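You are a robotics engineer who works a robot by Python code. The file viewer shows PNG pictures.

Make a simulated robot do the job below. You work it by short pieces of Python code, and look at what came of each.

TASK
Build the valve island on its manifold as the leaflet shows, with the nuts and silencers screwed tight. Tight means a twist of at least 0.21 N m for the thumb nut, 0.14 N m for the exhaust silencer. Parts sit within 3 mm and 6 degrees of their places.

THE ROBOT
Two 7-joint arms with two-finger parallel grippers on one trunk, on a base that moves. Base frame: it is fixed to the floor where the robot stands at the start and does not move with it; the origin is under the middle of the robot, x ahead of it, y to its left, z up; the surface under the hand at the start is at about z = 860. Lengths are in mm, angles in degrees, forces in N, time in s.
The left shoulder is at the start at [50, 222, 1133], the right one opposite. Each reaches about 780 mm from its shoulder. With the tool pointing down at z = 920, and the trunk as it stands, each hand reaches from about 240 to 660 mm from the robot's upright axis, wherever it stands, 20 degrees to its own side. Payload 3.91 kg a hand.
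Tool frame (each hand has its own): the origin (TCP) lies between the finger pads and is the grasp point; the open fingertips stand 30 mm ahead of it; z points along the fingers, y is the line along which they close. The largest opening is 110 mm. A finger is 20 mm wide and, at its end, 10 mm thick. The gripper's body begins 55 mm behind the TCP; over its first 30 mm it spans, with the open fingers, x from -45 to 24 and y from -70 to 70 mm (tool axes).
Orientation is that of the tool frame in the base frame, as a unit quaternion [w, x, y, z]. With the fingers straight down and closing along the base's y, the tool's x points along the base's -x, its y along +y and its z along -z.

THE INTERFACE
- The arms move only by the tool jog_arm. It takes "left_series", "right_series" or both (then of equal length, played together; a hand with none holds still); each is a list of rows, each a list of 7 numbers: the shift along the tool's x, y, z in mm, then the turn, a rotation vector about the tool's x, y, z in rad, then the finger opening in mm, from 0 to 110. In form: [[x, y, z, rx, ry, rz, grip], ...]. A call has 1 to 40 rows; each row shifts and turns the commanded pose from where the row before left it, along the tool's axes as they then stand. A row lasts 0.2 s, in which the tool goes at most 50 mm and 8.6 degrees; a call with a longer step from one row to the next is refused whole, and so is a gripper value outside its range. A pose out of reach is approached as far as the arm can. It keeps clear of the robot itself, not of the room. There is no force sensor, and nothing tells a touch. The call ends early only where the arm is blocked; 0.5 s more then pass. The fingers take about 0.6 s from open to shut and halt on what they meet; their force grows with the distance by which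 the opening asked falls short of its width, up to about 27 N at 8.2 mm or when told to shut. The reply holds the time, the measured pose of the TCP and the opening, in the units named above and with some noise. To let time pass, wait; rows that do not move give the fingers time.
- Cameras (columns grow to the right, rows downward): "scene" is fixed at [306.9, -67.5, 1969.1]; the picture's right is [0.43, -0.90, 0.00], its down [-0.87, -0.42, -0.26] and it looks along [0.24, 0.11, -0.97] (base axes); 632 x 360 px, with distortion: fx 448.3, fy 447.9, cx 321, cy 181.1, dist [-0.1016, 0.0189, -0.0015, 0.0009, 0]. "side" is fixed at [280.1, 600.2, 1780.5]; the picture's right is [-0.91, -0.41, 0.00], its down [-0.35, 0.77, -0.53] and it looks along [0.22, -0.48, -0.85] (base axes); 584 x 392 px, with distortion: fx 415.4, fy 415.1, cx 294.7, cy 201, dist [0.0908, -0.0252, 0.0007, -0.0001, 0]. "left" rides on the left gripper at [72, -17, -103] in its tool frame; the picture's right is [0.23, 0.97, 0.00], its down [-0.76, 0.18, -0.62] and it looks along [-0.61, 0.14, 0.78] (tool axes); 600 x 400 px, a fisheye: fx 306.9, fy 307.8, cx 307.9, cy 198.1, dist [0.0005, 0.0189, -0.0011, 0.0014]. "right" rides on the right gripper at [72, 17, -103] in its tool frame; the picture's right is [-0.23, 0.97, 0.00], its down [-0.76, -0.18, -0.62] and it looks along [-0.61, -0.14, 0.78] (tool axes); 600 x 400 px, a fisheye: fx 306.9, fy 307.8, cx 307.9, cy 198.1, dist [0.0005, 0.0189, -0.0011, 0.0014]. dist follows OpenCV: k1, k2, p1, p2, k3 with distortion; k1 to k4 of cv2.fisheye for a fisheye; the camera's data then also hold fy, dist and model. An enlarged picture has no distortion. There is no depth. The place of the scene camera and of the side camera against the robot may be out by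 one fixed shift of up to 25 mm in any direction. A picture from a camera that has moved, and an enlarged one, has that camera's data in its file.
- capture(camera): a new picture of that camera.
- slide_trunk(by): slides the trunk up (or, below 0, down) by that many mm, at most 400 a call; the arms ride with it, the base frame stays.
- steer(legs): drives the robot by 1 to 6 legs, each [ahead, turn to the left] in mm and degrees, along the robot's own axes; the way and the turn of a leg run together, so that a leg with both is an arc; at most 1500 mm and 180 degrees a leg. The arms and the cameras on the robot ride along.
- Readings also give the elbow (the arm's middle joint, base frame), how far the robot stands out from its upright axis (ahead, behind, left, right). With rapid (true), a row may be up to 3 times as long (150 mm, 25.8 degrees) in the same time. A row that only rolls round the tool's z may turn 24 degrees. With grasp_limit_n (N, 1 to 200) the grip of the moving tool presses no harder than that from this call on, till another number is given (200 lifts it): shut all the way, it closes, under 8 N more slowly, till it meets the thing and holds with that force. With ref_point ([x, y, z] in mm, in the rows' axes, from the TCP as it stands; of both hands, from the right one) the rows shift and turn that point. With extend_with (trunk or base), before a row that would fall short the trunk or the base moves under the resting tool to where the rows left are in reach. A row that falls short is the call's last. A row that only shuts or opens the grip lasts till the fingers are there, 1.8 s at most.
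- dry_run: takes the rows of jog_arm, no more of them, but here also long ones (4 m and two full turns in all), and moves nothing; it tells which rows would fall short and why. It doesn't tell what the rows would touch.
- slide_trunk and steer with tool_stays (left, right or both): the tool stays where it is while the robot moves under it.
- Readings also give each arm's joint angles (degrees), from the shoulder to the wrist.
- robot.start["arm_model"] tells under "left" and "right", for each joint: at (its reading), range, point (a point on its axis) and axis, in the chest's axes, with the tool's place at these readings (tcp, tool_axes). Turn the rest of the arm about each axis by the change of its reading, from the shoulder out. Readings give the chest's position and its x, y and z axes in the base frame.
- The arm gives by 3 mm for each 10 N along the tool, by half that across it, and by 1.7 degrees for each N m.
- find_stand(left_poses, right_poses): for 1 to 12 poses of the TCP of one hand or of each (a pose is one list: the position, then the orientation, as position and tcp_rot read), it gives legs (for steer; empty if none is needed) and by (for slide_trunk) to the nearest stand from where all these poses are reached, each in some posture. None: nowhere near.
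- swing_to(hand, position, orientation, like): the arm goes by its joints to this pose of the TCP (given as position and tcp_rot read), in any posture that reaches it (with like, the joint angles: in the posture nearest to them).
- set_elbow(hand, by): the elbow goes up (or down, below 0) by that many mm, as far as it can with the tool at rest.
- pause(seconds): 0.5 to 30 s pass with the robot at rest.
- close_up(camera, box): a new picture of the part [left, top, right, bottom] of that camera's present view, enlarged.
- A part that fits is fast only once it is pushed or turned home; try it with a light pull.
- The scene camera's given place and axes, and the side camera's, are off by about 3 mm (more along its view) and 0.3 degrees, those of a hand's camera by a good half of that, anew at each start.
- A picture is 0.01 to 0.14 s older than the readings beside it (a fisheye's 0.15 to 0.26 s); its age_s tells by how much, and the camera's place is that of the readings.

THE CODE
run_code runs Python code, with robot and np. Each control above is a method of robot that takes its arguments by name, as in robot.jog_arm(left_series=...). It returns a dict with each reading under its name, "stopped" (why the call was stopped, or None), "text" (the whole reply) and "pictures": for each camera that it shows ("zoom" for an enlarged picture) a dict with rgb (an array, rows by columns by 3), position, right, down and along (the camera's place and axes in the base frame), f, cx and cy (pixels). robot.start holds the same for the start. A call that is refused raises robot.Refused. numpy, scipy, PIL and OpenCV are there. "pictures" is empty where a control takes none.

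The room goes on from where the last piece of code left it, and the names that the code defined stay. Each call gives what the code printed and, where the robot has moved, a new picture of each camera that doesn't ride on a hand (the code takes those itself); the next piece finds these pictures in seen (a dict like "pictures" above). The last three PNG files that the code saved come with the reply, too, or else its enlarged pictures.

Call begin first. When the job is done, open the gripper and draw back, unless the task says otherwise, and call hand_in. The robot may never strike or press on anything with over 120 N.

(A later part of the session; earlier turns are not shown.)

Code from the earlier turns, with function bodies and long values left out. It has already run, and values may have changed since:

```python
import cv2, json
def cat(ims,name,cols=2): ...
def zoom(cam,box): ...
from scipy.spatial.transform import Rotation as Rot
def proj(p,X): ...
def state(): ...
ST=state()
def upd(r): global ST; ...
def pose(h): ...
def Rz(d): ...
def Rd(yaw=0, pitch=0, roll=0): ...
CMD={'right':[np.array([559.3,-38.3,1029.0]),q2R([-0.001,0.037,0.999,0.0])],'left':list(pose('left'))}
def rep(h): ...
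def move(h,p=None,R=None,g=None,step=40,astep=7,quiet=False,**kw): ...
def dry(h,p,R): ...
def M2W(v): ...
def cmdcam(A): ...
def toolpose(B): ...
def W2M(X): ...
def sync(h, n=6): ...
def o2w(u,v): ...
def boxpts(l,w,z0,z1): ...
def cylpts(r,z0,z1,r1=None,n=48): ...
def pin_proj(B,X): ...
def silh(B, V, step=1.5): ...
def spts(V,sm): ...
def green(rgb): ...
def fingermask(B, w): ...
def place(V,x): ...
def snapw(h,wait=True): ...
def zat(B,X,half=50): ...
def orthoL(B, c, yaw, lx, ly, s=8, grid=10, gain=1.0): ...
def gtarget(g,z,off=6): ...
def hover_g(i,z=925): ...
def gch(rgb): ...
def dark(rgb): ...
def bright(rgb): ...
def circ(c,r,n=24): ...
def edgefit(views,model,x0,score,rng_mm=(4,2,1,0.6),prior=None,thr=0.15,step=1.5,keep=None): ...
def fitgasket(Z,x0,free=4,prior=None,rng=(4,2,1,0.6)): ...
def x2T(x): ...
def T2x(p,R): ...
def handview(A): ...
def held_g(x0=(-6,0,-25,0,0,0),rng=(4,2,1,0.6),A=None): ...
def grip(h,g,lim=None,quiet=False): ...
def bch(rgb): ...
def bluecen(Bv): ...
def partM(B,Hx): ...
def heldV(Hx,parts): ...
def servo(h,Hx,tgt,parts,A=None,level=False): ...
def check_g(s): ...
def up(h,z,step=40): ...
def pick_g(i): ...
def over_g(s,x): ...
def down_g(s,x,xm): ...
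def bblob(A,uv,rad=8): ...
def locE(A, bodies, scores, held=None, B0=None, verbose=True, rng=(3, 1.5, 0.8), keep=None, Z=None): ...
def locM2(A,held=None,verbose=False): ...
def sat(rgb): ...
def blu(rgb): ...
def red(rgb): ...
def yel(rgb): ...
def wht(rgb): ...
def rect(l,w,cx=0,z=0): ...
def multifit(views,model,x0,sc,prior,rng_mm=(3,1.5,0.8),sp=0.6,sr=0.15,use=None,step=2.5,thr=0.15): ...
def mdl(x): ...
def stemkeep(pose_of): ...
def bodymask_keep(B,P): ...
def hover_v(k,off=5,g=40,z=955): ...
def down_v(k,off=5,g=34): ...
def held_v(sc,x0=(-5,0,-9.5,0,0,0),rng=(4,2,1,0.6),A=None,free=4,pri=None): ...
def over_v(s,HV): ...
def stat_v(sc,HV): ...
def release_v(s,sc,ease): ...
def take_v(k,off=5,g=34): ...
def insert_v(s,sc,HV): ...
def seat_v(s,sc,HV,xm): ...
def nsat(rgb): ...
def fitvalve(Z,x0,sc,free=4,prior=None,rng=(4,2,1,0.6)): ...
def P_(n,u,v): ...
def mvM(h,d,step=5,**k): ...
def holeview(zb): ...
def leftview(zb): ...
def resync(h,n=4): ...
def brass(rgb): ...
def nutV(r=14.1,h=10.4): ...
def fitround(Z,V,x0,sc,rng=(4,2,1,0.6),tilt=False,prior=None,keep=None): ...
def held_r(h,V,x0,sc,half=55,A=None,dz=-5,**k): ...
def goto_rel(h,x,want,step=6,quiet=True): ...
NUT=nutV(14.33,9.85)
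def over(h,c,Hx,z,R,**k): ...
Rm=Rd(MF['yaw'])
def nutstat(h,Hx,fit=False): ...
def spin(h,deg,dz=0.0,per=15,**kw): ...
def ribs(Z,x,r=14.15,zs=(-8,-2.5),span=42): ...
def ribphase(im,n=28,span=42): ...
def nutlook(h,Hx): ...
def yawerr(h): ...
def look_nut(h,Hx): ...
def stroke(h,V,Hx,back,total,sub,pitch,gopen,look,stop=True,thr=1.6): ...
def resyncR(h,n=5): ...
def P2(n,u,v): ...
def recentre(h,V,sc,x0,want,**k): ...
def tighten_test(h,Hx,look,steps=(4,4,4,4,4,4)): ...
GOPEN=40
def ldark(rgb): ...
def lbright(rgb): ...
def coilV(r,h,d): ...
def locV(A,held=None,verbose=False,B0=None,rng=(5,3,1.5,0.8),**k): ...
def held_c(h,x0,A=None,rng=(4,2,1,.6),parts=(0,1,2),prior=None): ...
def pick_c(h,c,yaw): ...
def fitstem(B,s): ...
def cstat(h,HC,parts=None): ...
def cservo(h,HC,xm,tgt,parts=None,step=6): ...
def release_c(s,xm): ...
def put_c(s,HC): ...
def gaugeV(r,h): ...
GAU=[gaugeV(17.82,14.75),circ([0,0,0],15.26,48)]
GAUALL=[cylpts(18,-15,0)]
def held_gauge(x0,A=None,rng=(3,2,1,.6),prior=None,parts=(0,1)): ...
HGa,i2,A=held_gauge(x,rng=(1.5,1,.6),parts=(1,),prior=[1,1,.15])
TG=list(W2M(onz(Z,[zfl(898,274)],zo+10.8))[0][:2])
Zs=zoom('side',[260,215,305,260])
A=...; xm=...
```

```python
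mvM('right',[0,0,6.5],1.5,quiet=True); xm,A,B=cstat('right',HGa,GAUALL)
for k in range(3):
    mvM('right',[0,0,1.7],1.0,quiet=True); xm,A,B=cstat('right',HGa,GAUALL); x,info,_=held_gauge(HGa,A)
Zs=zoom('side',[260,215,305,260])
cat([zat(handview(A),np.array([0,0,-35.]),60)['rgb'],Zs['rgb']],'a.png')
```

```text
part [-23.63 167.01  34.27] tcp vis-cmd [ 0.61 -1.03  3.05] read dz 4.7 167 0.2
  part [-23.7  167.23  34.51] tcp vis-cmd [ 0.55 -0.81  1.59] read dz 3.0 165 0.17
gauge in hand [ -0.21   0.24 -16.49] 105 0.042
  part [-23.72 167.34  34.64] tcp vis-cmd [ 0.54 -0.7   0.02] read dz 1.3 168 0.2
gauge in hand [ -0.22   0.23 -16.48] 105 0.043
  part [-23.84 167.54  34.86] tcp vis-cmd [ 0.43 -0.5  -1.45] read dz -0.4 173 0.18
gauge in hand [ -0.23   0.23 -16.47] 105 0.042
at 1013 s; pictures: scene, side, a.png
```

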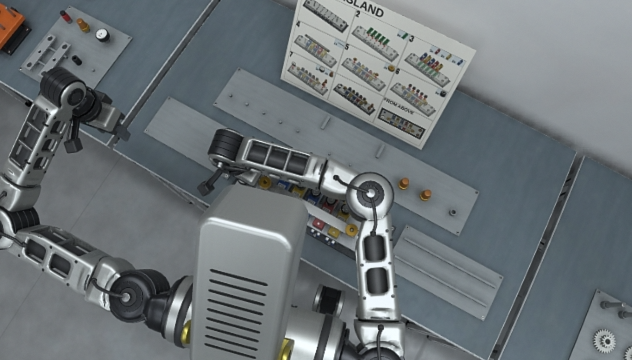

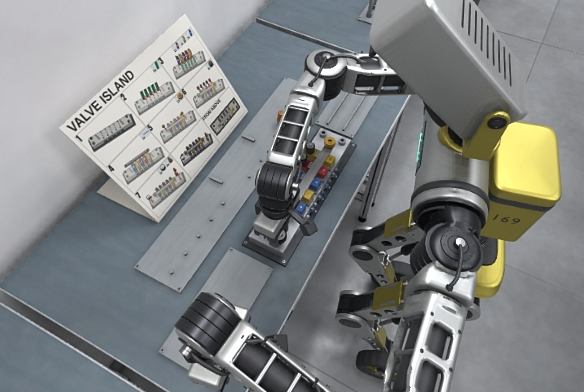

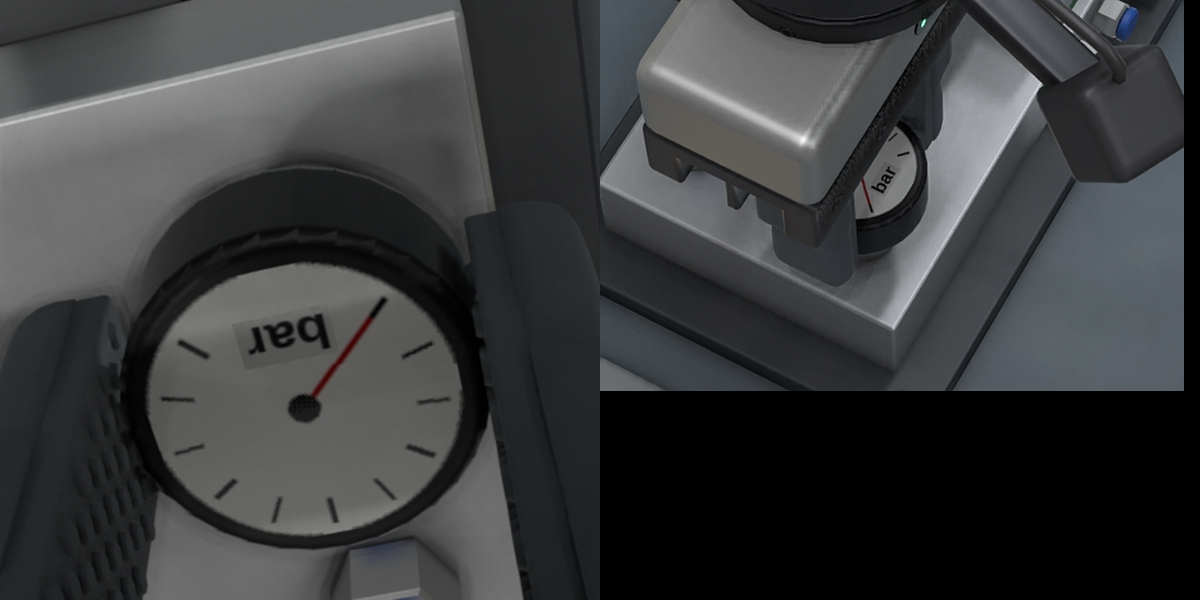

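```python
mvM('right',[0,0,1.7],1.0,quiet=True); xm,A,B=cstat('right',HGa,GAUALL); x,info,_=held_gauge(HGa,A)
```

```text
part [-23.94 168.32  40.16] tcp vis-cmd [0.39 0.32 2.15] read dz 3.7 180 0.17
gauge in hand [ -0.25   0.25 -16.44] 105 0.04
at 1014 s; pictures: scene, side, 2218_zoom.png
```

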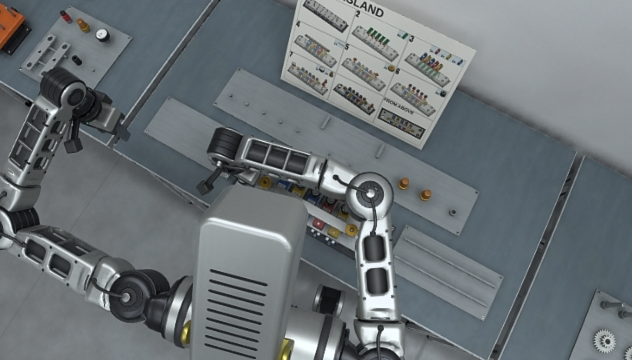

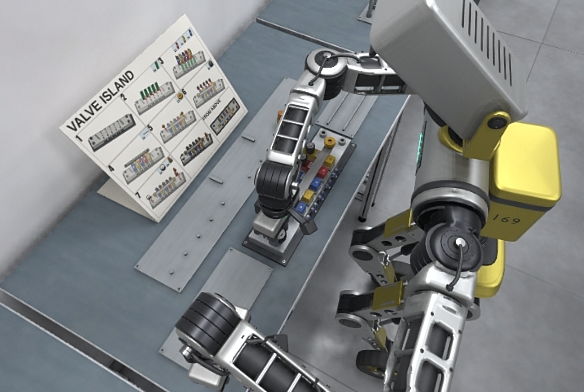

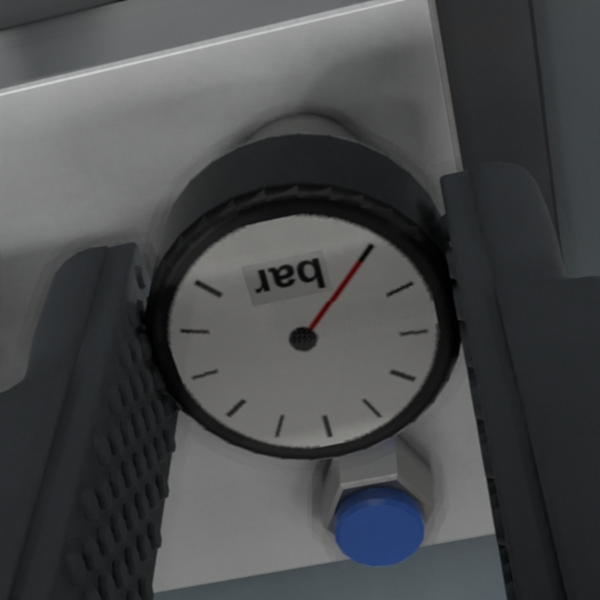

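```python
xm,A,B=cservo('right',HGa,xm,np.r_[-23.9,167.6,38.5],GAUALL,step=1.0)
for k in range(7):
    mvM('right',[0,0,-1.3],1.0,quiet=True); xm,A,B=cstat('right',HGa,GAUALL)
    if toolpose(B)[0][2]-CMD['right'][0][2]>4.5: break
```

```text
part [-23.6  167.17  36.53] tcp vis-cmd [ 0.66 -0.15  0.17] read dz 1.6 173 0.18
  part [-23.59 167.15  35.25] tcp vis-cmd [ 0.67 -0.17  0.19] read dz 0.9 173 0.16
  part [-23.57 167.17  34.16] tcp vis-cmd [ 0.69 -0.15  0.4 ] read dz 2.8 172 0.18
  part [-23.57 167.    34.31] tcp vis-cmd [ 0.68 -0.32  1.85] read dz 4.0 168 0.2
  part [-23.61 167.01  34.28] tcp vis-cmd [ 0.63 -0.31  3.12] read dz 5.3 170 0.2
  part [-23.56 166.89  34.04] tcp vis-cmd [ 0.68 -0.43  4.19] read dz 6.6 168 0.18
  part [-23.55 166.82  33.89] tcp vis-cmd [ 0.68 -0.49  5.34] read dz 7.9 170 0.18
at 1022 s; pictures: scene, side
```

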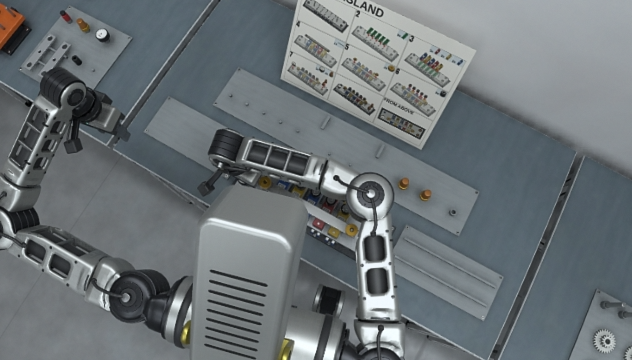

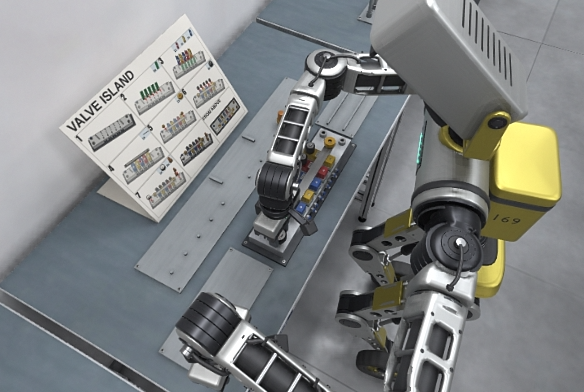

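```python
mvM('right',[0,0,-2.5],1.0,quiet=True); rep('right')
mvM('right',[0,0,6.0],1.5,quiet=True); xm,A,B=cstat('right',HGa,GAUALL)
grip('right',42)
A=snapw('right'); x,info,_=held_gauge(HGa,A); B=locV(A,[V+HGa for V in GAUALL]); print('released',partM(B,np.r_[x,0,0,0]))
mvM('right',[0,0,20],4,quiet=True); mvM('right',[0,0,35],15,quiet=True); rep('right')
A=snapw('right'); B=locV(A,verbose=True)
Z=zat(B,M2W(np.array([-24,167.5,25.])),70)
Zs=zoom('side',[260,215,305,260])
cat([Z['rgb'],Zs['rgb']],'a.png')
```

```text
r cmd [486.95 215.51 939.59] ypr -3.6 -0.0 0.0 d [ 2.05 -1.21 10.41] fk [ 1.57 -0.28  9.7 ] dr [ 0.35  0.1  -0.07] g 34.8 q [ 93 -14 -92  75 -86  88 -78] cz 1129.3
  part [-23.6  166.95  34.15] tcp vis-cmd [ 0.64 -0.37  2.1 ] read dz 4.4 167 0.18
grip 41.6
gauge in hand [ -0.2    0.28 -16.56] 153 0.056
released [-23.59 167.02  34.17  -0.01  -0.01   0.04]
r cmd [ 486.95  215.51 1000.59] ypr -3.6 -0.0 0.0 d [ 1.15 -0.11  4.31] fk [ 1.89 -0.86  3.64] dr [ 0.35  0.1  -0.07] g 41.6 q [ 99 -14 -86  74 -82  93 -78] cz 1129.4
locV [0.12 0.18 2.75 0.05 0.01 0.03] 184 0.14
at 1028 s; pictures: scene, side, a.png
```

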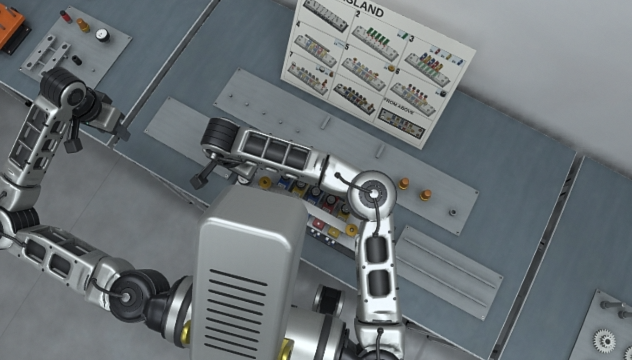

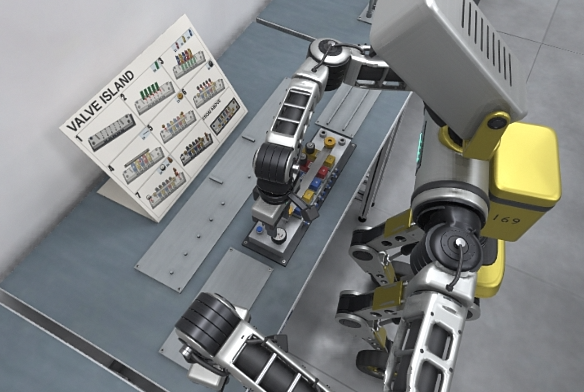

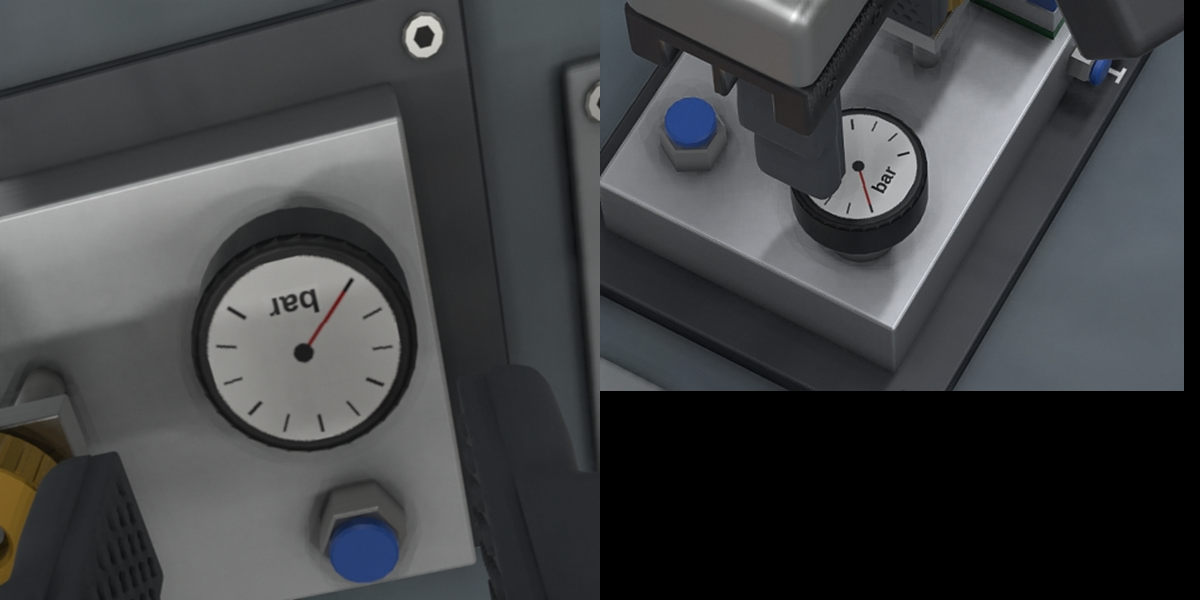

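```python
up('right',1045,20)
move('right',[500,-120,1050],Rm,g=60)
print(ST.get('base position'),[k for k in ST.keys()])
Z1=zoom('side',[262,218,302,258]); Z2=zoom('side',[140,140,200,205]); Z3=zoom('scene',[372,105,432,150]); Z4=zoom('scene',[280,60,335,100])
cat([Z1['rgb'],Z2['rgb'],Z3['rgb'],Z4['rgb']],'a.png')
```

```text
r cmd [ 500. -120. 1050.] ypr -3.6 -0.0 0.0 d [-2.8 -4.1  2.6] fk [-2.46 -2.43  3.56] dr [ 0.46  0.1  -0.07] g 59.7 q [ 97  54 -73 130 -72 104 -87] cz 1135.6
None ['stopped', 'text', 't', 'left_position', 'left_tcp_rot', 'left_grip_width', 'left_joint angles', 'left_elbow', 'right_position', 'right_tcp_rot', 'right_grip_width', 'right_joint angles', 'right_elbow', "right joints allow a turn about the tool's z of", 'trunk travel left (down, up)', 'robot x, y, heading', 'stands out', 'chest position', 'chest axes', 'pictures']
at 1031 s; pictures: scene, side, a.png
```

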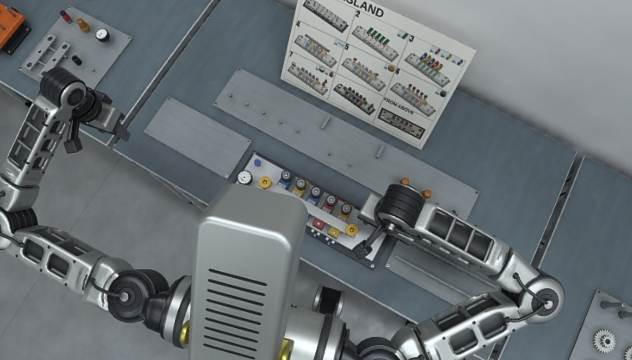

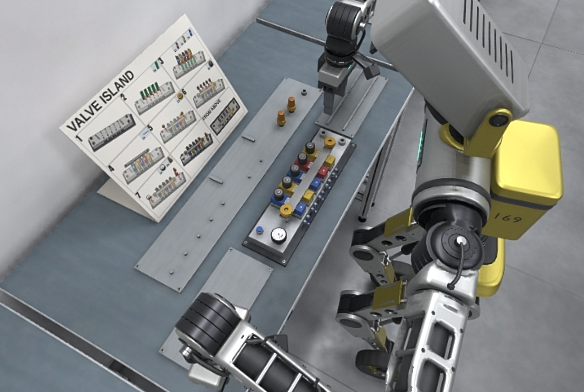

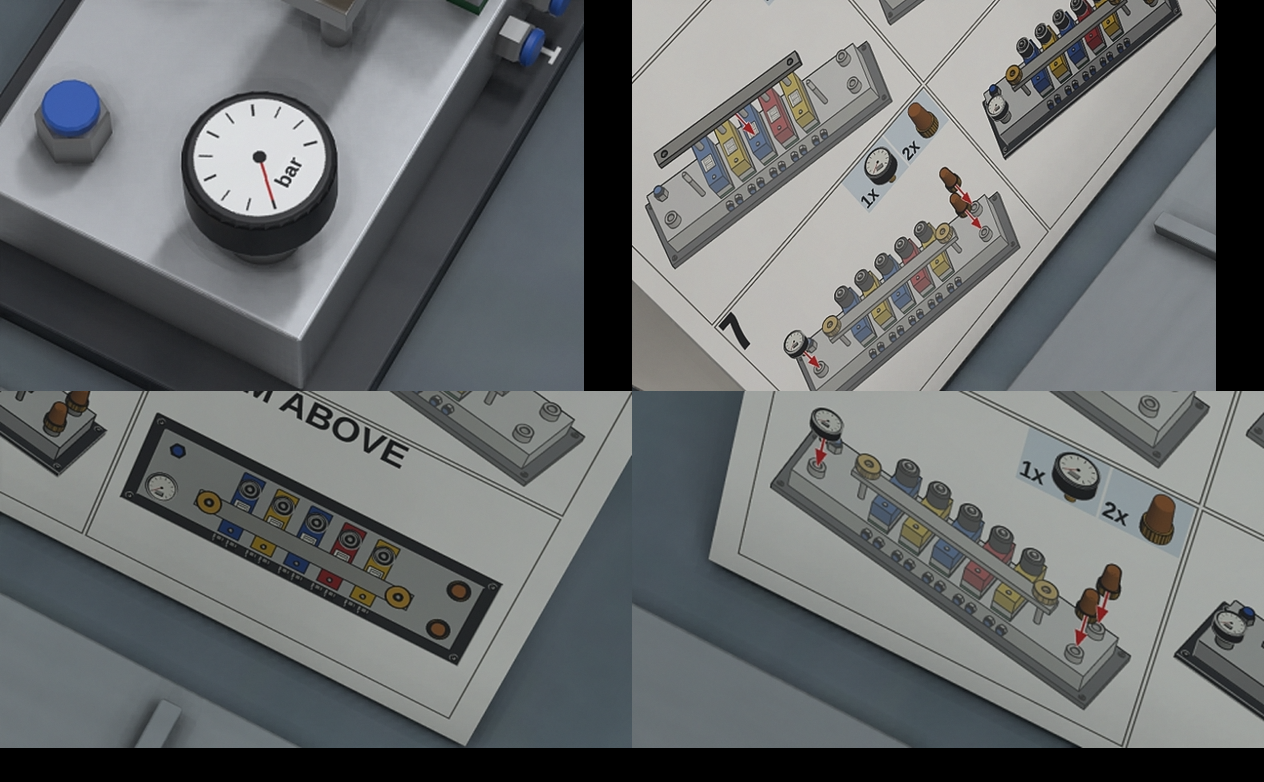

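```python
print(ST['robot x, y, heading'])
r=robot.steer(legs=[[0,-10]]); upd(r); print(r['stopped'],ST['robot x, y, heading'])
for h in ('left','right'):
    p,R=pose(h); CMD[h]=[p.copy(),R.copy()]; rep(h)
```

```text
[161.9, 0.6, 9.9]
None [161.1, -1.0, -0.1]
l cmd [ 518.8  447.5 1055.8] ypr -3.8 0.0 -0.1 d [0. 0. 0.] fk [-0.38  1.22  0.76] dr [0. 0. 0.] g 50.2 q [  95   85  -74  102   95 -110   15] cz 1135.6
r cmd [ 471.4 -180.1 1052.4] ypr -13.8 -0.2 0.3 d [0. 0. 0.] fk [-0.49  1.37  1.25] dr [0. 0. 0.] g 59.7 q [ 97  53 -73 130 -72 104 -87] cz 1135.6
at 1032 s; pictures: scene, side
```

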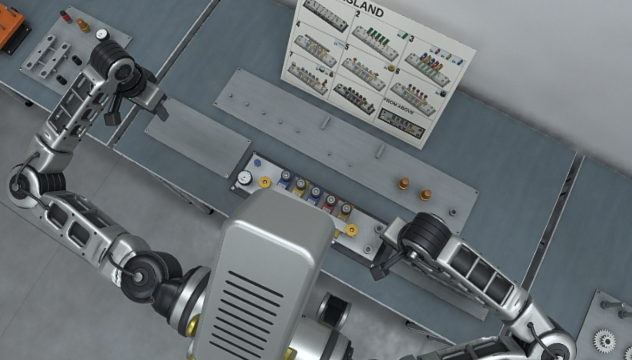

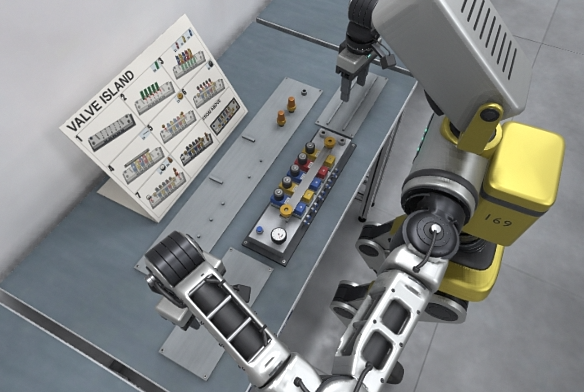

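```python
move('right',[600,-160,1020],Rm,g=60); sync('right',8); move('right',[630,-133,975],Rm)
A1=snapw('right'); B1=cmdcam(A1); Z1=zat(B1,np.array([650,-133,895.]),45); Z1b=zat(B1,np.array([648,-192,895.]),45)
move('right',[620,-192,975],Rm)
A2=snapw('right'); B2=cmdcam(A2); Z2=zat(B2,np.array([650,-133,895.]),45); Z2b=zat(B2,np.array([648,-192,895.]),45)
cat([Z1['rgb'],Z1b['rgb'],Z2['rgb'],Z2b['rgb']],'a.png')
print(NUT.min(0),NUT.max(0))
```

```text
r cmd [ 600. -160. 1020.] ypr -3.6 -0.0 0.0 d [ 1.1 -0.4  1.3] fk [-0.04  0.87  2.43] dr [ 0.22 -0.24 -0.18] g 59.7 q [  91   40  -77  102  -86  103 -114] cz 1135.6
sync right [-0.61  1.12  1.2 ] [ 0.25 -0.18 -0.25]
r cmd [ 630. -133.  975.] ypr -3.6 -0.0 0.0 d [ 1.  -0.  -1.1] fk [0.78 1.38 0.07] dr [-0.34  0.01  0.28] g 59.7 q [  88   33  -82   93  -91   98 -117] cz 1136.0
r cmd [ 620. -192.  975.] ypr -3.6 -0.0 0.0 d [-0.5 -0.1  0.4] fk [-0.19 -0.44  0.59] dr [-0.34  0.01  0.17] g 59.7 q [  87   44  -81   99  -91   98 -122] cz 1136.0
[-14.33 -14.33  -9.85] [14.33 14.33  0.  ]
at 1042 s; pictures: scene, side, a.png
```

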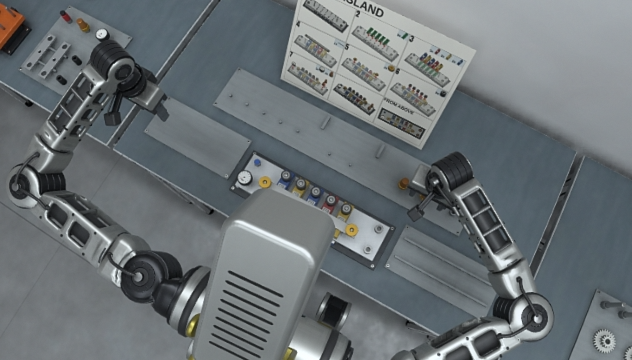

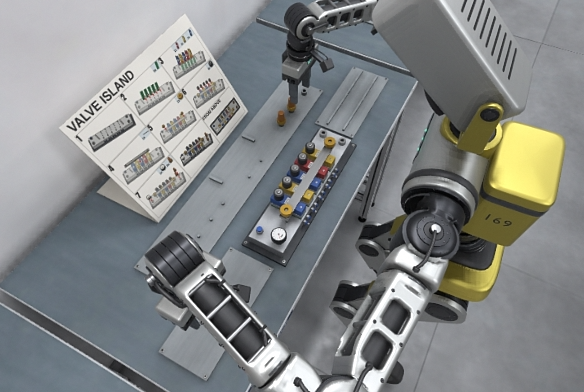

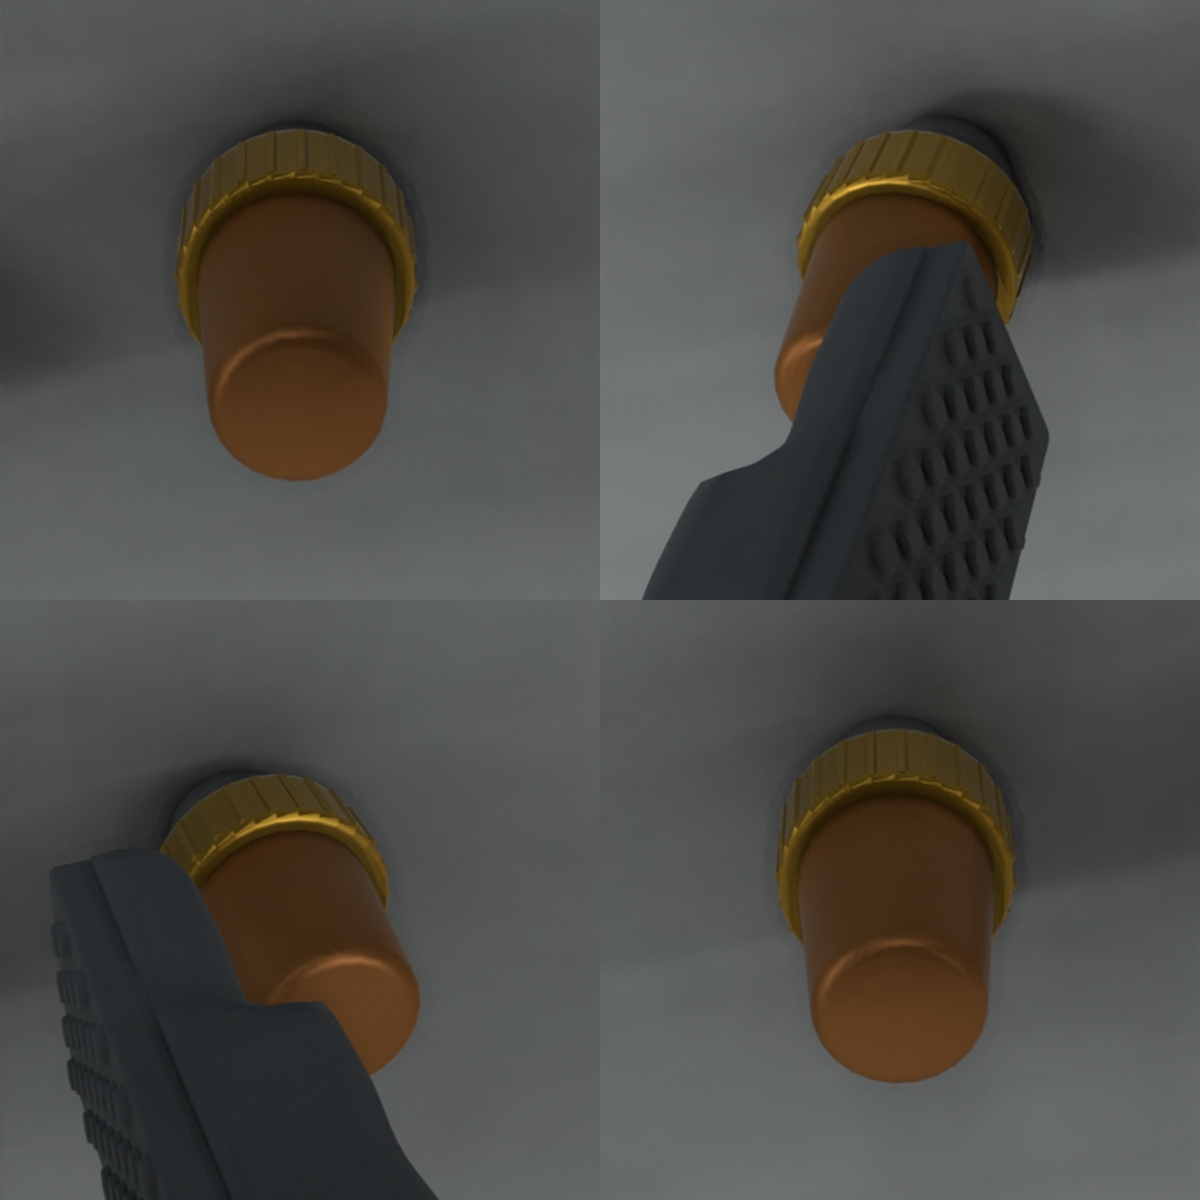

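```python
SV=[[Z1,Z2],[Z1b,Z2b]]
c0=[np.array([650,-133,895.]),np.array([648,-192,895.])]
for p in ([590,-180,955],[680,-180,975]):
    if p[0]>650: up('right',975)
    move('right',p,Rm,g=100)
    A=snapw('right'); B=cmdcam(A)
    for i in (0,1): SV[i].append(zat(B,c0[i],45))
def silparts(d):
    rc,hc,r0,r1,h=d
    return [cylpts(rc,-hc,0), np.r_[cylpts(r0,0,h-1,r1),cylpts(r1-1,h,h)[:48]]]
def orange(rgb):
    f=cv2.GaussianBlur(rgb.astype(np.float32),(0,0),0.6); return (f[...,0]-f[...,2])/(f.sum(2)/3+25)*1.2
def keepS(bi,P,x,B):
    # drop silhouette points that lie in front of / behind the other body
    Vs=[V+x[:3] for V in silparts(x[3:8] if len(x)>=8 else SD)]
    hull=cv2.convexHull(proj(B,Vs[1-bi]).astype(np.float32)); uv=proj(B,P)
    return np.array([cv2.pointPolygonTest(hull,(float(u),float(v)),True)<-4 for u,v in uv])
SX=[];ims=[]
for i in (0,1):
    x,info=edgefit(SV[i],lambda y:[V+y[:3] for V in silparts(y[3:])],np.r_[c0[i][:2],891,12,9,10,8,24],orange,(5,3,2,1,.6),keep=keepS,step=1.0,prior=[50,50,50,5,5,5,5,5])
    print(x,info['n'],info['med'],info['sd']); SX.append(x); ims+=[cv2.resize(np.ascontiguousarray(m),(400,400)) for m in info['ims']]
cat(ims,'a.png',4)
```

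```text
r cmd [ 590. -180.  955.] ypr -3.6 -0.0 0.0 d [-0.4 -0.9 -1.5] fk [-0.8  -0.35 -0.14] dr [-0.57  0.02  0.28] g 99.7 q [  85   45  -82  107  -92   96 -116] cz 1136.0
r cmd [ 680. -180.  975.] ypr -3.6 -0.0 0.0 d [-1.6 -0.5 -0.9] fk [-0.48  0.2   0.21] dr [-0.45  0.24  0.39] g 99.7 q [  88   34  -81   81  -93   98 -130] cz 1136.0
[ 650.4  -132.34  892.16   12.58   10.19   10.56    8.39   26.85] 261 0.11155821518200922 [0.06 0.03 0.22 0.03 0.25 0.08 0.05 0.22]
[ 646.48 -192.12  890.4    12.76    9.08   10.81    8.22   28.03] 289 0.1461746466498117 [0.06 0.03 0.37 0.03 0.38 0.12 0.05 0.37]
at 1045 s; pictures: scene, side, a.png
```

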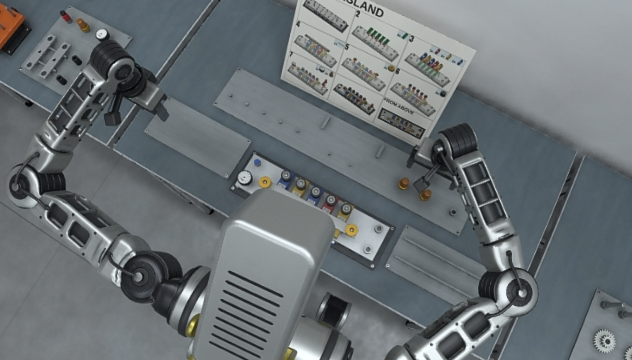

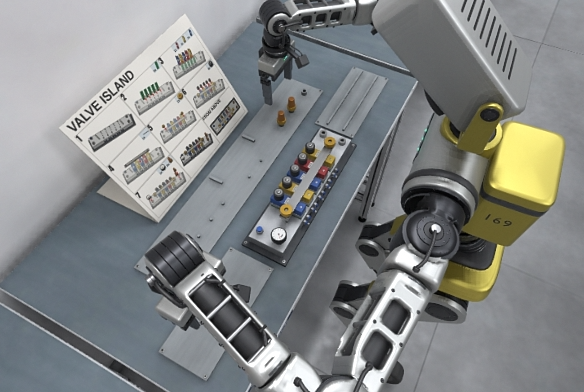

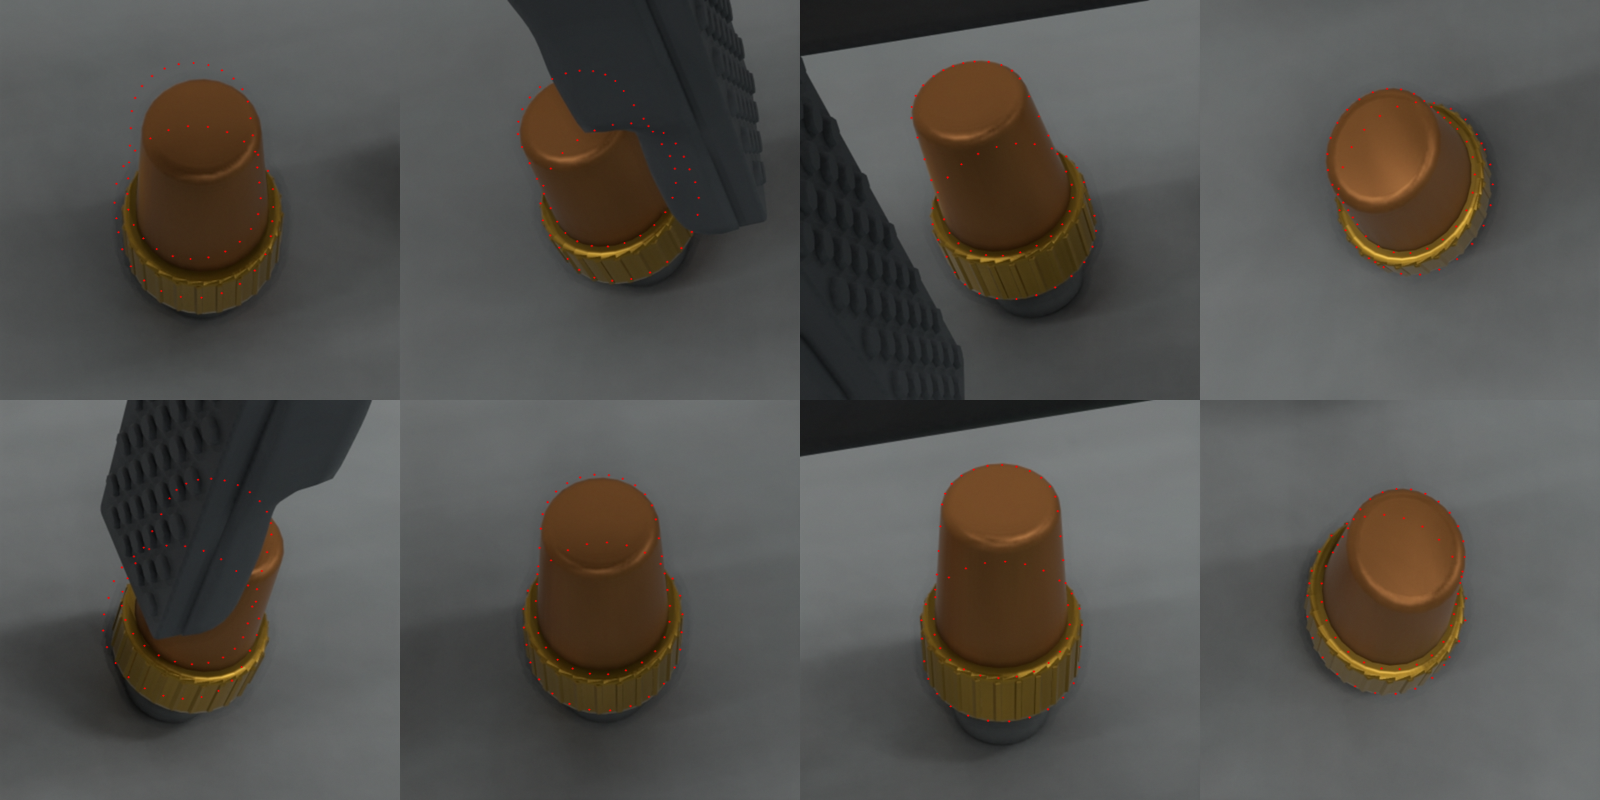

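```python
SD=np.array([12.5,9.8,10.5,8.2,27.0])
def held_sil(x0,A=None,rng=(3,2,1,.6),free=False,prior=None,quiet=False):
    A=A or snapw('right'); H=handview(A); Z=zat(H,np.array(x0[:3],float)+[0,0,5],50)
    if free:
        x,info=edgefit([Z],lambda y:[V+y[:3] for V in silparts(y[3:])],np.r_[x0[:3],SD],orange,rng,keep=keepS,step=1.0,prior=[50,50,50,.001,1,1,1,2])
    else:
        x,info=edgefit([Z],lambda y:[V+y[:3] for V in silparts(SD)],np.array(x0[:3],float),orange,rng,keep=keepS,step=1.0,prior=prior)
    info['Z']=Z
    if not quiet: print('silencer in hand',x,info['n'],round(info['med'],3),'sd',info['sd'][:3])
    return x,info,A
move('right',[650.4,-132.3,975],Rm,g=42); move('right',[650.4,-132.3,952],Rm,step=10)
x,info,A=held_sil([0,0,891-952],rng=(5,3,2,1,.6),free=True)
cat(info['ims']+[A['rgb'][::-1,::-1]],'a.png')
```

```text
r cmd [ 650.4 -132.3  975. ] ypr -3.6 -0.0 0.0 d [-1.  -1.3 -0.8] fk [-0.68 -1.19  0.12] dr [-0.45  0.13  0.17] g 42.2 q [  88   31  -81   88  -92   98 -120] cz 1136.0
r cmd [ 650.4 -132.3  952. ] ypr -3.6 -0.0 0.0 d [-1. -1. -2.] fk [-0.18 -1.19 -0.86] dr [-0.45  0.24  0.17] g 42.2 q [  85   31  -82   88  -94   96 -120] cz 1136.0
silencer in hand [ -0.93   0.9  -59.11  12.5    9.9   10.77   8.36  26.58] 95 0.08 sd [0.32 0.09 0.78]
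at 1048 s; pictures: scene, side, a.png
```

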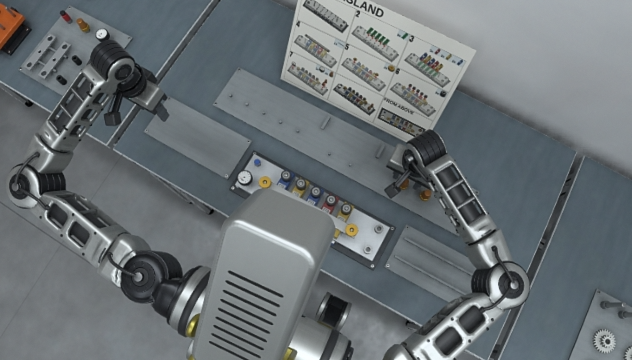

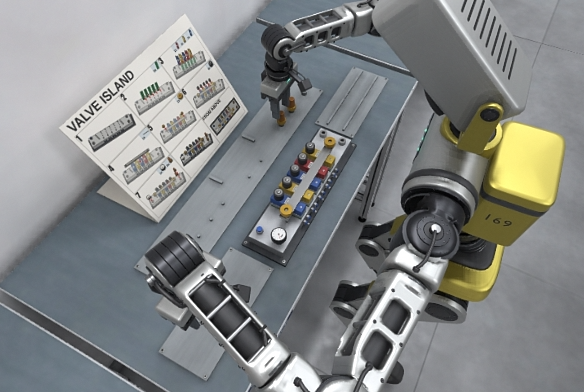

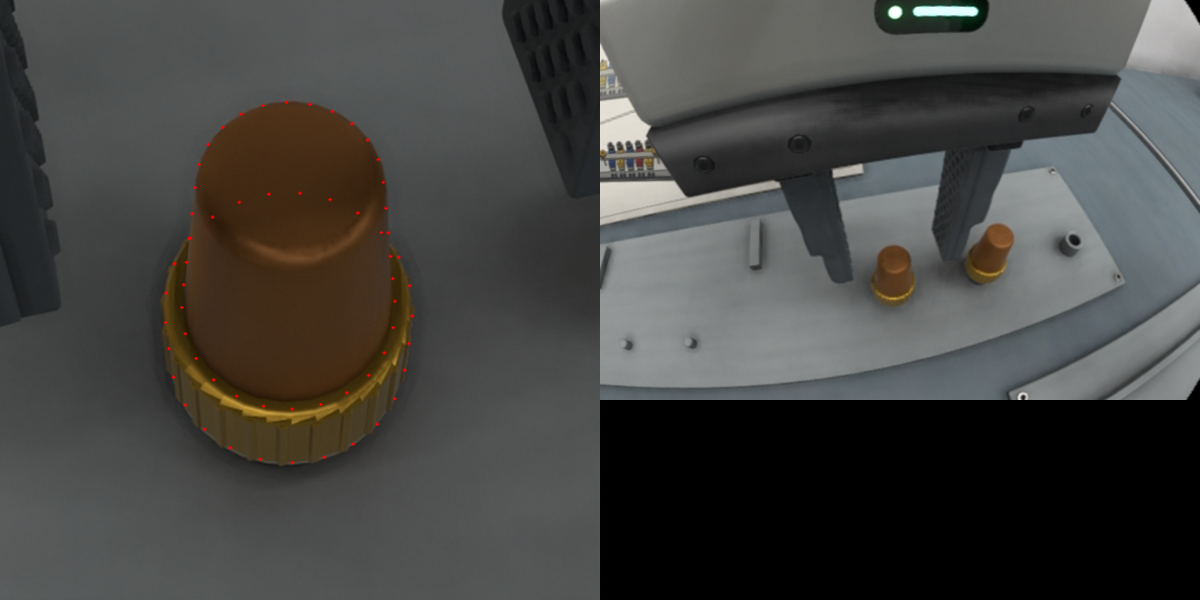

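```python
SD=x[3:].copy()
goto_rel('right',x,[0,0,-32]); x1,info1,A=held_sil([0,0,-32],free=True)
goto_rel('right',x1,[0,0,-20],step=4); x2,info2,A=held_sil([0,0,-20],free=True); rep('right')
Zs=zoom('side',[265,100,298,133])
cat(info1['ims']+info2['ims']+[Zs['rgb']],'a.png',3)
```

```text
silencer in hand [ -0.61  -0.95 -32.12  12.5    9.09  10.52   8.25  26.94] 98 0.074 sd [0.35 0.11 0.58]
silencer in hand [  0.39  -0.61 -20.62  12.5    9.58  10.6    8.33  26.92] 104 0.056 sd [0.3  0.09 0.52]
r cmd [ 648.86 -132.25  912.78] ypr -3.6 -0.0 0.0 d [-0.76 -0.85 -0.18] fk [-0.15  0.78 -0.11] dr [-0.45  0.24  0.17] g 42.2 q [  82   31  -84   88  -97   92 -120] cz 1136.0
at 1051 s; pictures: scene, side, a.png
```

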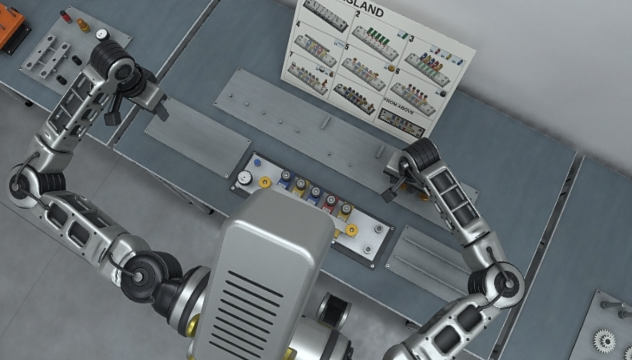

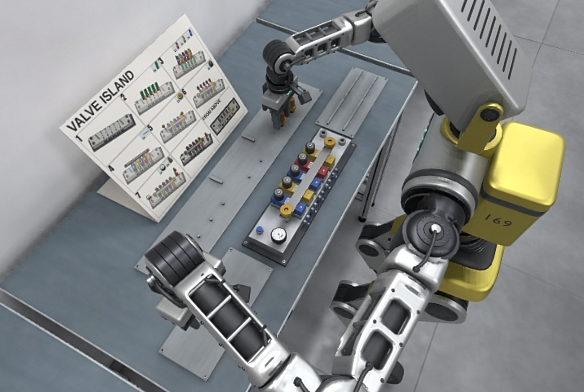

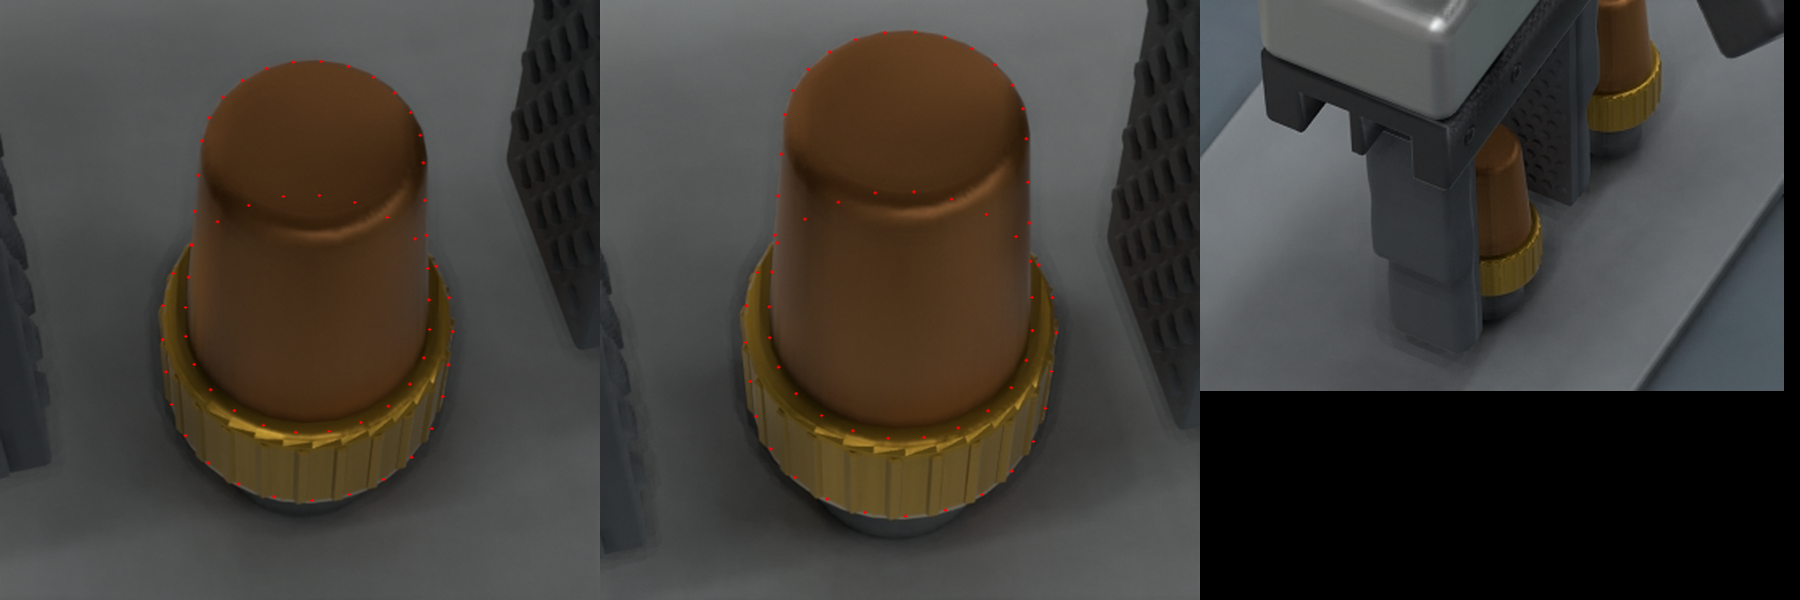

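```python
print(GAU[0].max(0),GOPEN)
SD=np.array([12.5,9.5,10.55,8.3,26.9])
goto_rel('right',x2,[0,0,-19.5],step=3); x2,info2,A=held_sil([0,0,-19.5])
grip('right',0,6); w=[upd(state())['right_grip_width'] for k in range(4)]; print(w)
x3,info3,A=held_sil(x2); cat(info3['ims'],'a.png',1)
```

```text
[17.82 17.82  0.  ] 40
silencer in hand [  0.32  -0.69 -19.44] 101 0.052 sd [0.11 0.04 0.16]
grip 24.5
[24.3, 24.3, 24.3, 24.3]
silencer in hand [  0.49   0.39 -19.66] 45 0.031 sd [0.13 0.05 0.19]
at 1056 s; pictures: scene, side, a.png
```

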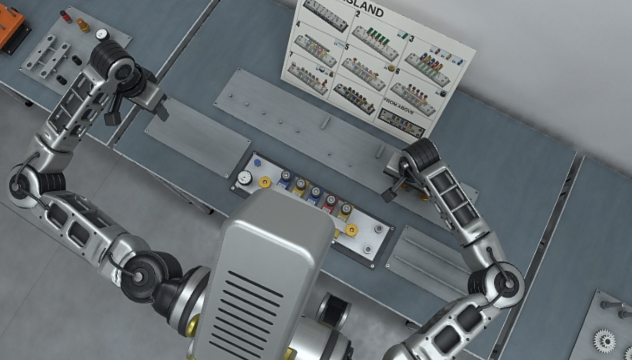

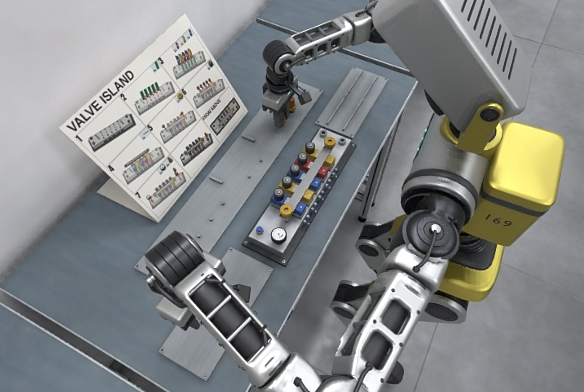

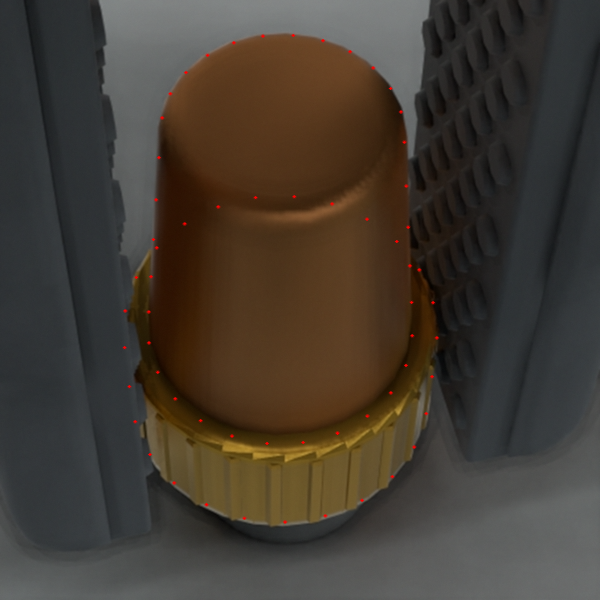

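```python
grip('right',0,200); w=[upd(state())['right_grip_width'] for k in range(4)]; print(w)
x3,info3,A=held_sil(x3)
for d in (4,6,12):
    move('right',CMD['right'][0]+[0,0,d],step=2,quiet=True); x3,info3,A=held_sil(x3)
rep('right')
up('right',975,15)
x4,info4,A=held_sil(x3)
Zs=zoom('side',[258,88,300,130])
Zh=zat(cmdcam(A),np.array([649,-132,880.]),40)
cat(info4['ims']+[Zs['rgb'],Zh['rgb'][::-1,::-1]],'a.png',3)
```

```text
grip 23.5
[23.5, 23.5, 23.5, 23.5]
silencer in hand [  0.52   0.38 -19.75] 40 0.032 sd [0.13 0.05 0.19]
silencer in hand [  0.52   0.39 -19.75] 40 0.027 sd [0.13 0.05 0.19]
silencer in hand [  0.52   0.39 -19.75] 40 0.026 sd [0.12 0.05 0.18]
silencer in hand [  0.52   0.41 -19.75] 40 0.028 sd [0.12 0.05 0.18]
r cmd [ 649.21 -132.89  933.66] ypr -3.6 -0.0 0.0 d [-0.81  0.19 -2.26] fk [-0.43  0.96 -0.49] dr [-0.45  0.13  0.17] g 23.5 q [  84   31  -83   88  -96   94 -120] cz 1136.0
silencer in hand [  0.4    0.45 -19.52] 39 0.032 sd [0.13 0.05 0.19]
at 1066 s; pictures: scene, side, a.png
```

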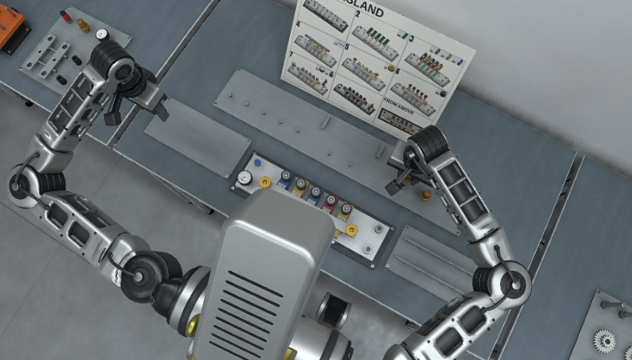

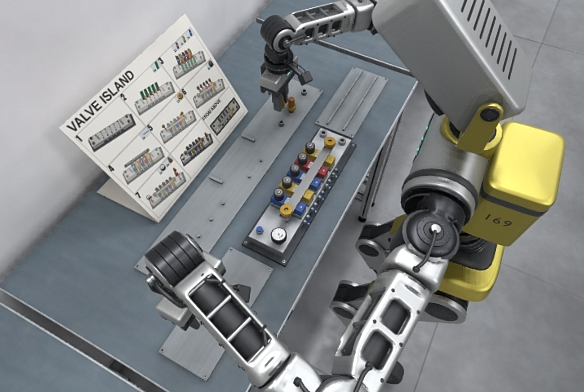

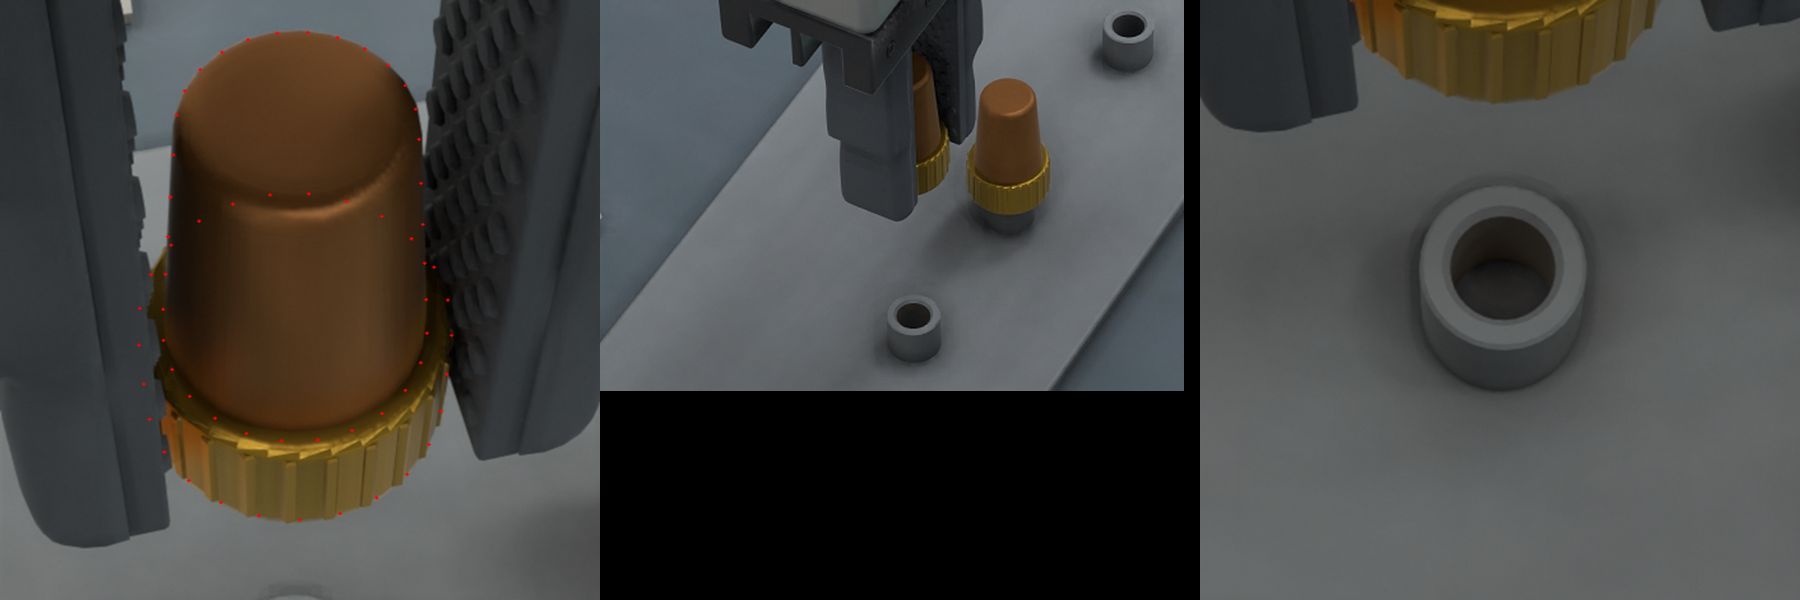

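```python
HS=x4.copy()
P=np.array([580,-130,1040.]); cs=np.array([280.1,600.2,1780.5]); v=P-cs; az=np.degrees(np.arctan2(v[1],v[0])); print(az)
Rv=Rd(az+90); ax=Rz(az+90)@np.array([1,0,0.])
Rt=Rot.from_rotvec(ax*np.radians(25)).as_matrix()@Rv
print(Rt[:,2], v/np.linalg.norm(v))
up('right',1030,25)
print(dry('right',P,Rt))
```

```text
-67.67158340895864
[-0.16  0.39 -0.91] [ 0.28 -0.67 -0.68]
every row is in reach
at 1067 s; pictures: scene, side
```

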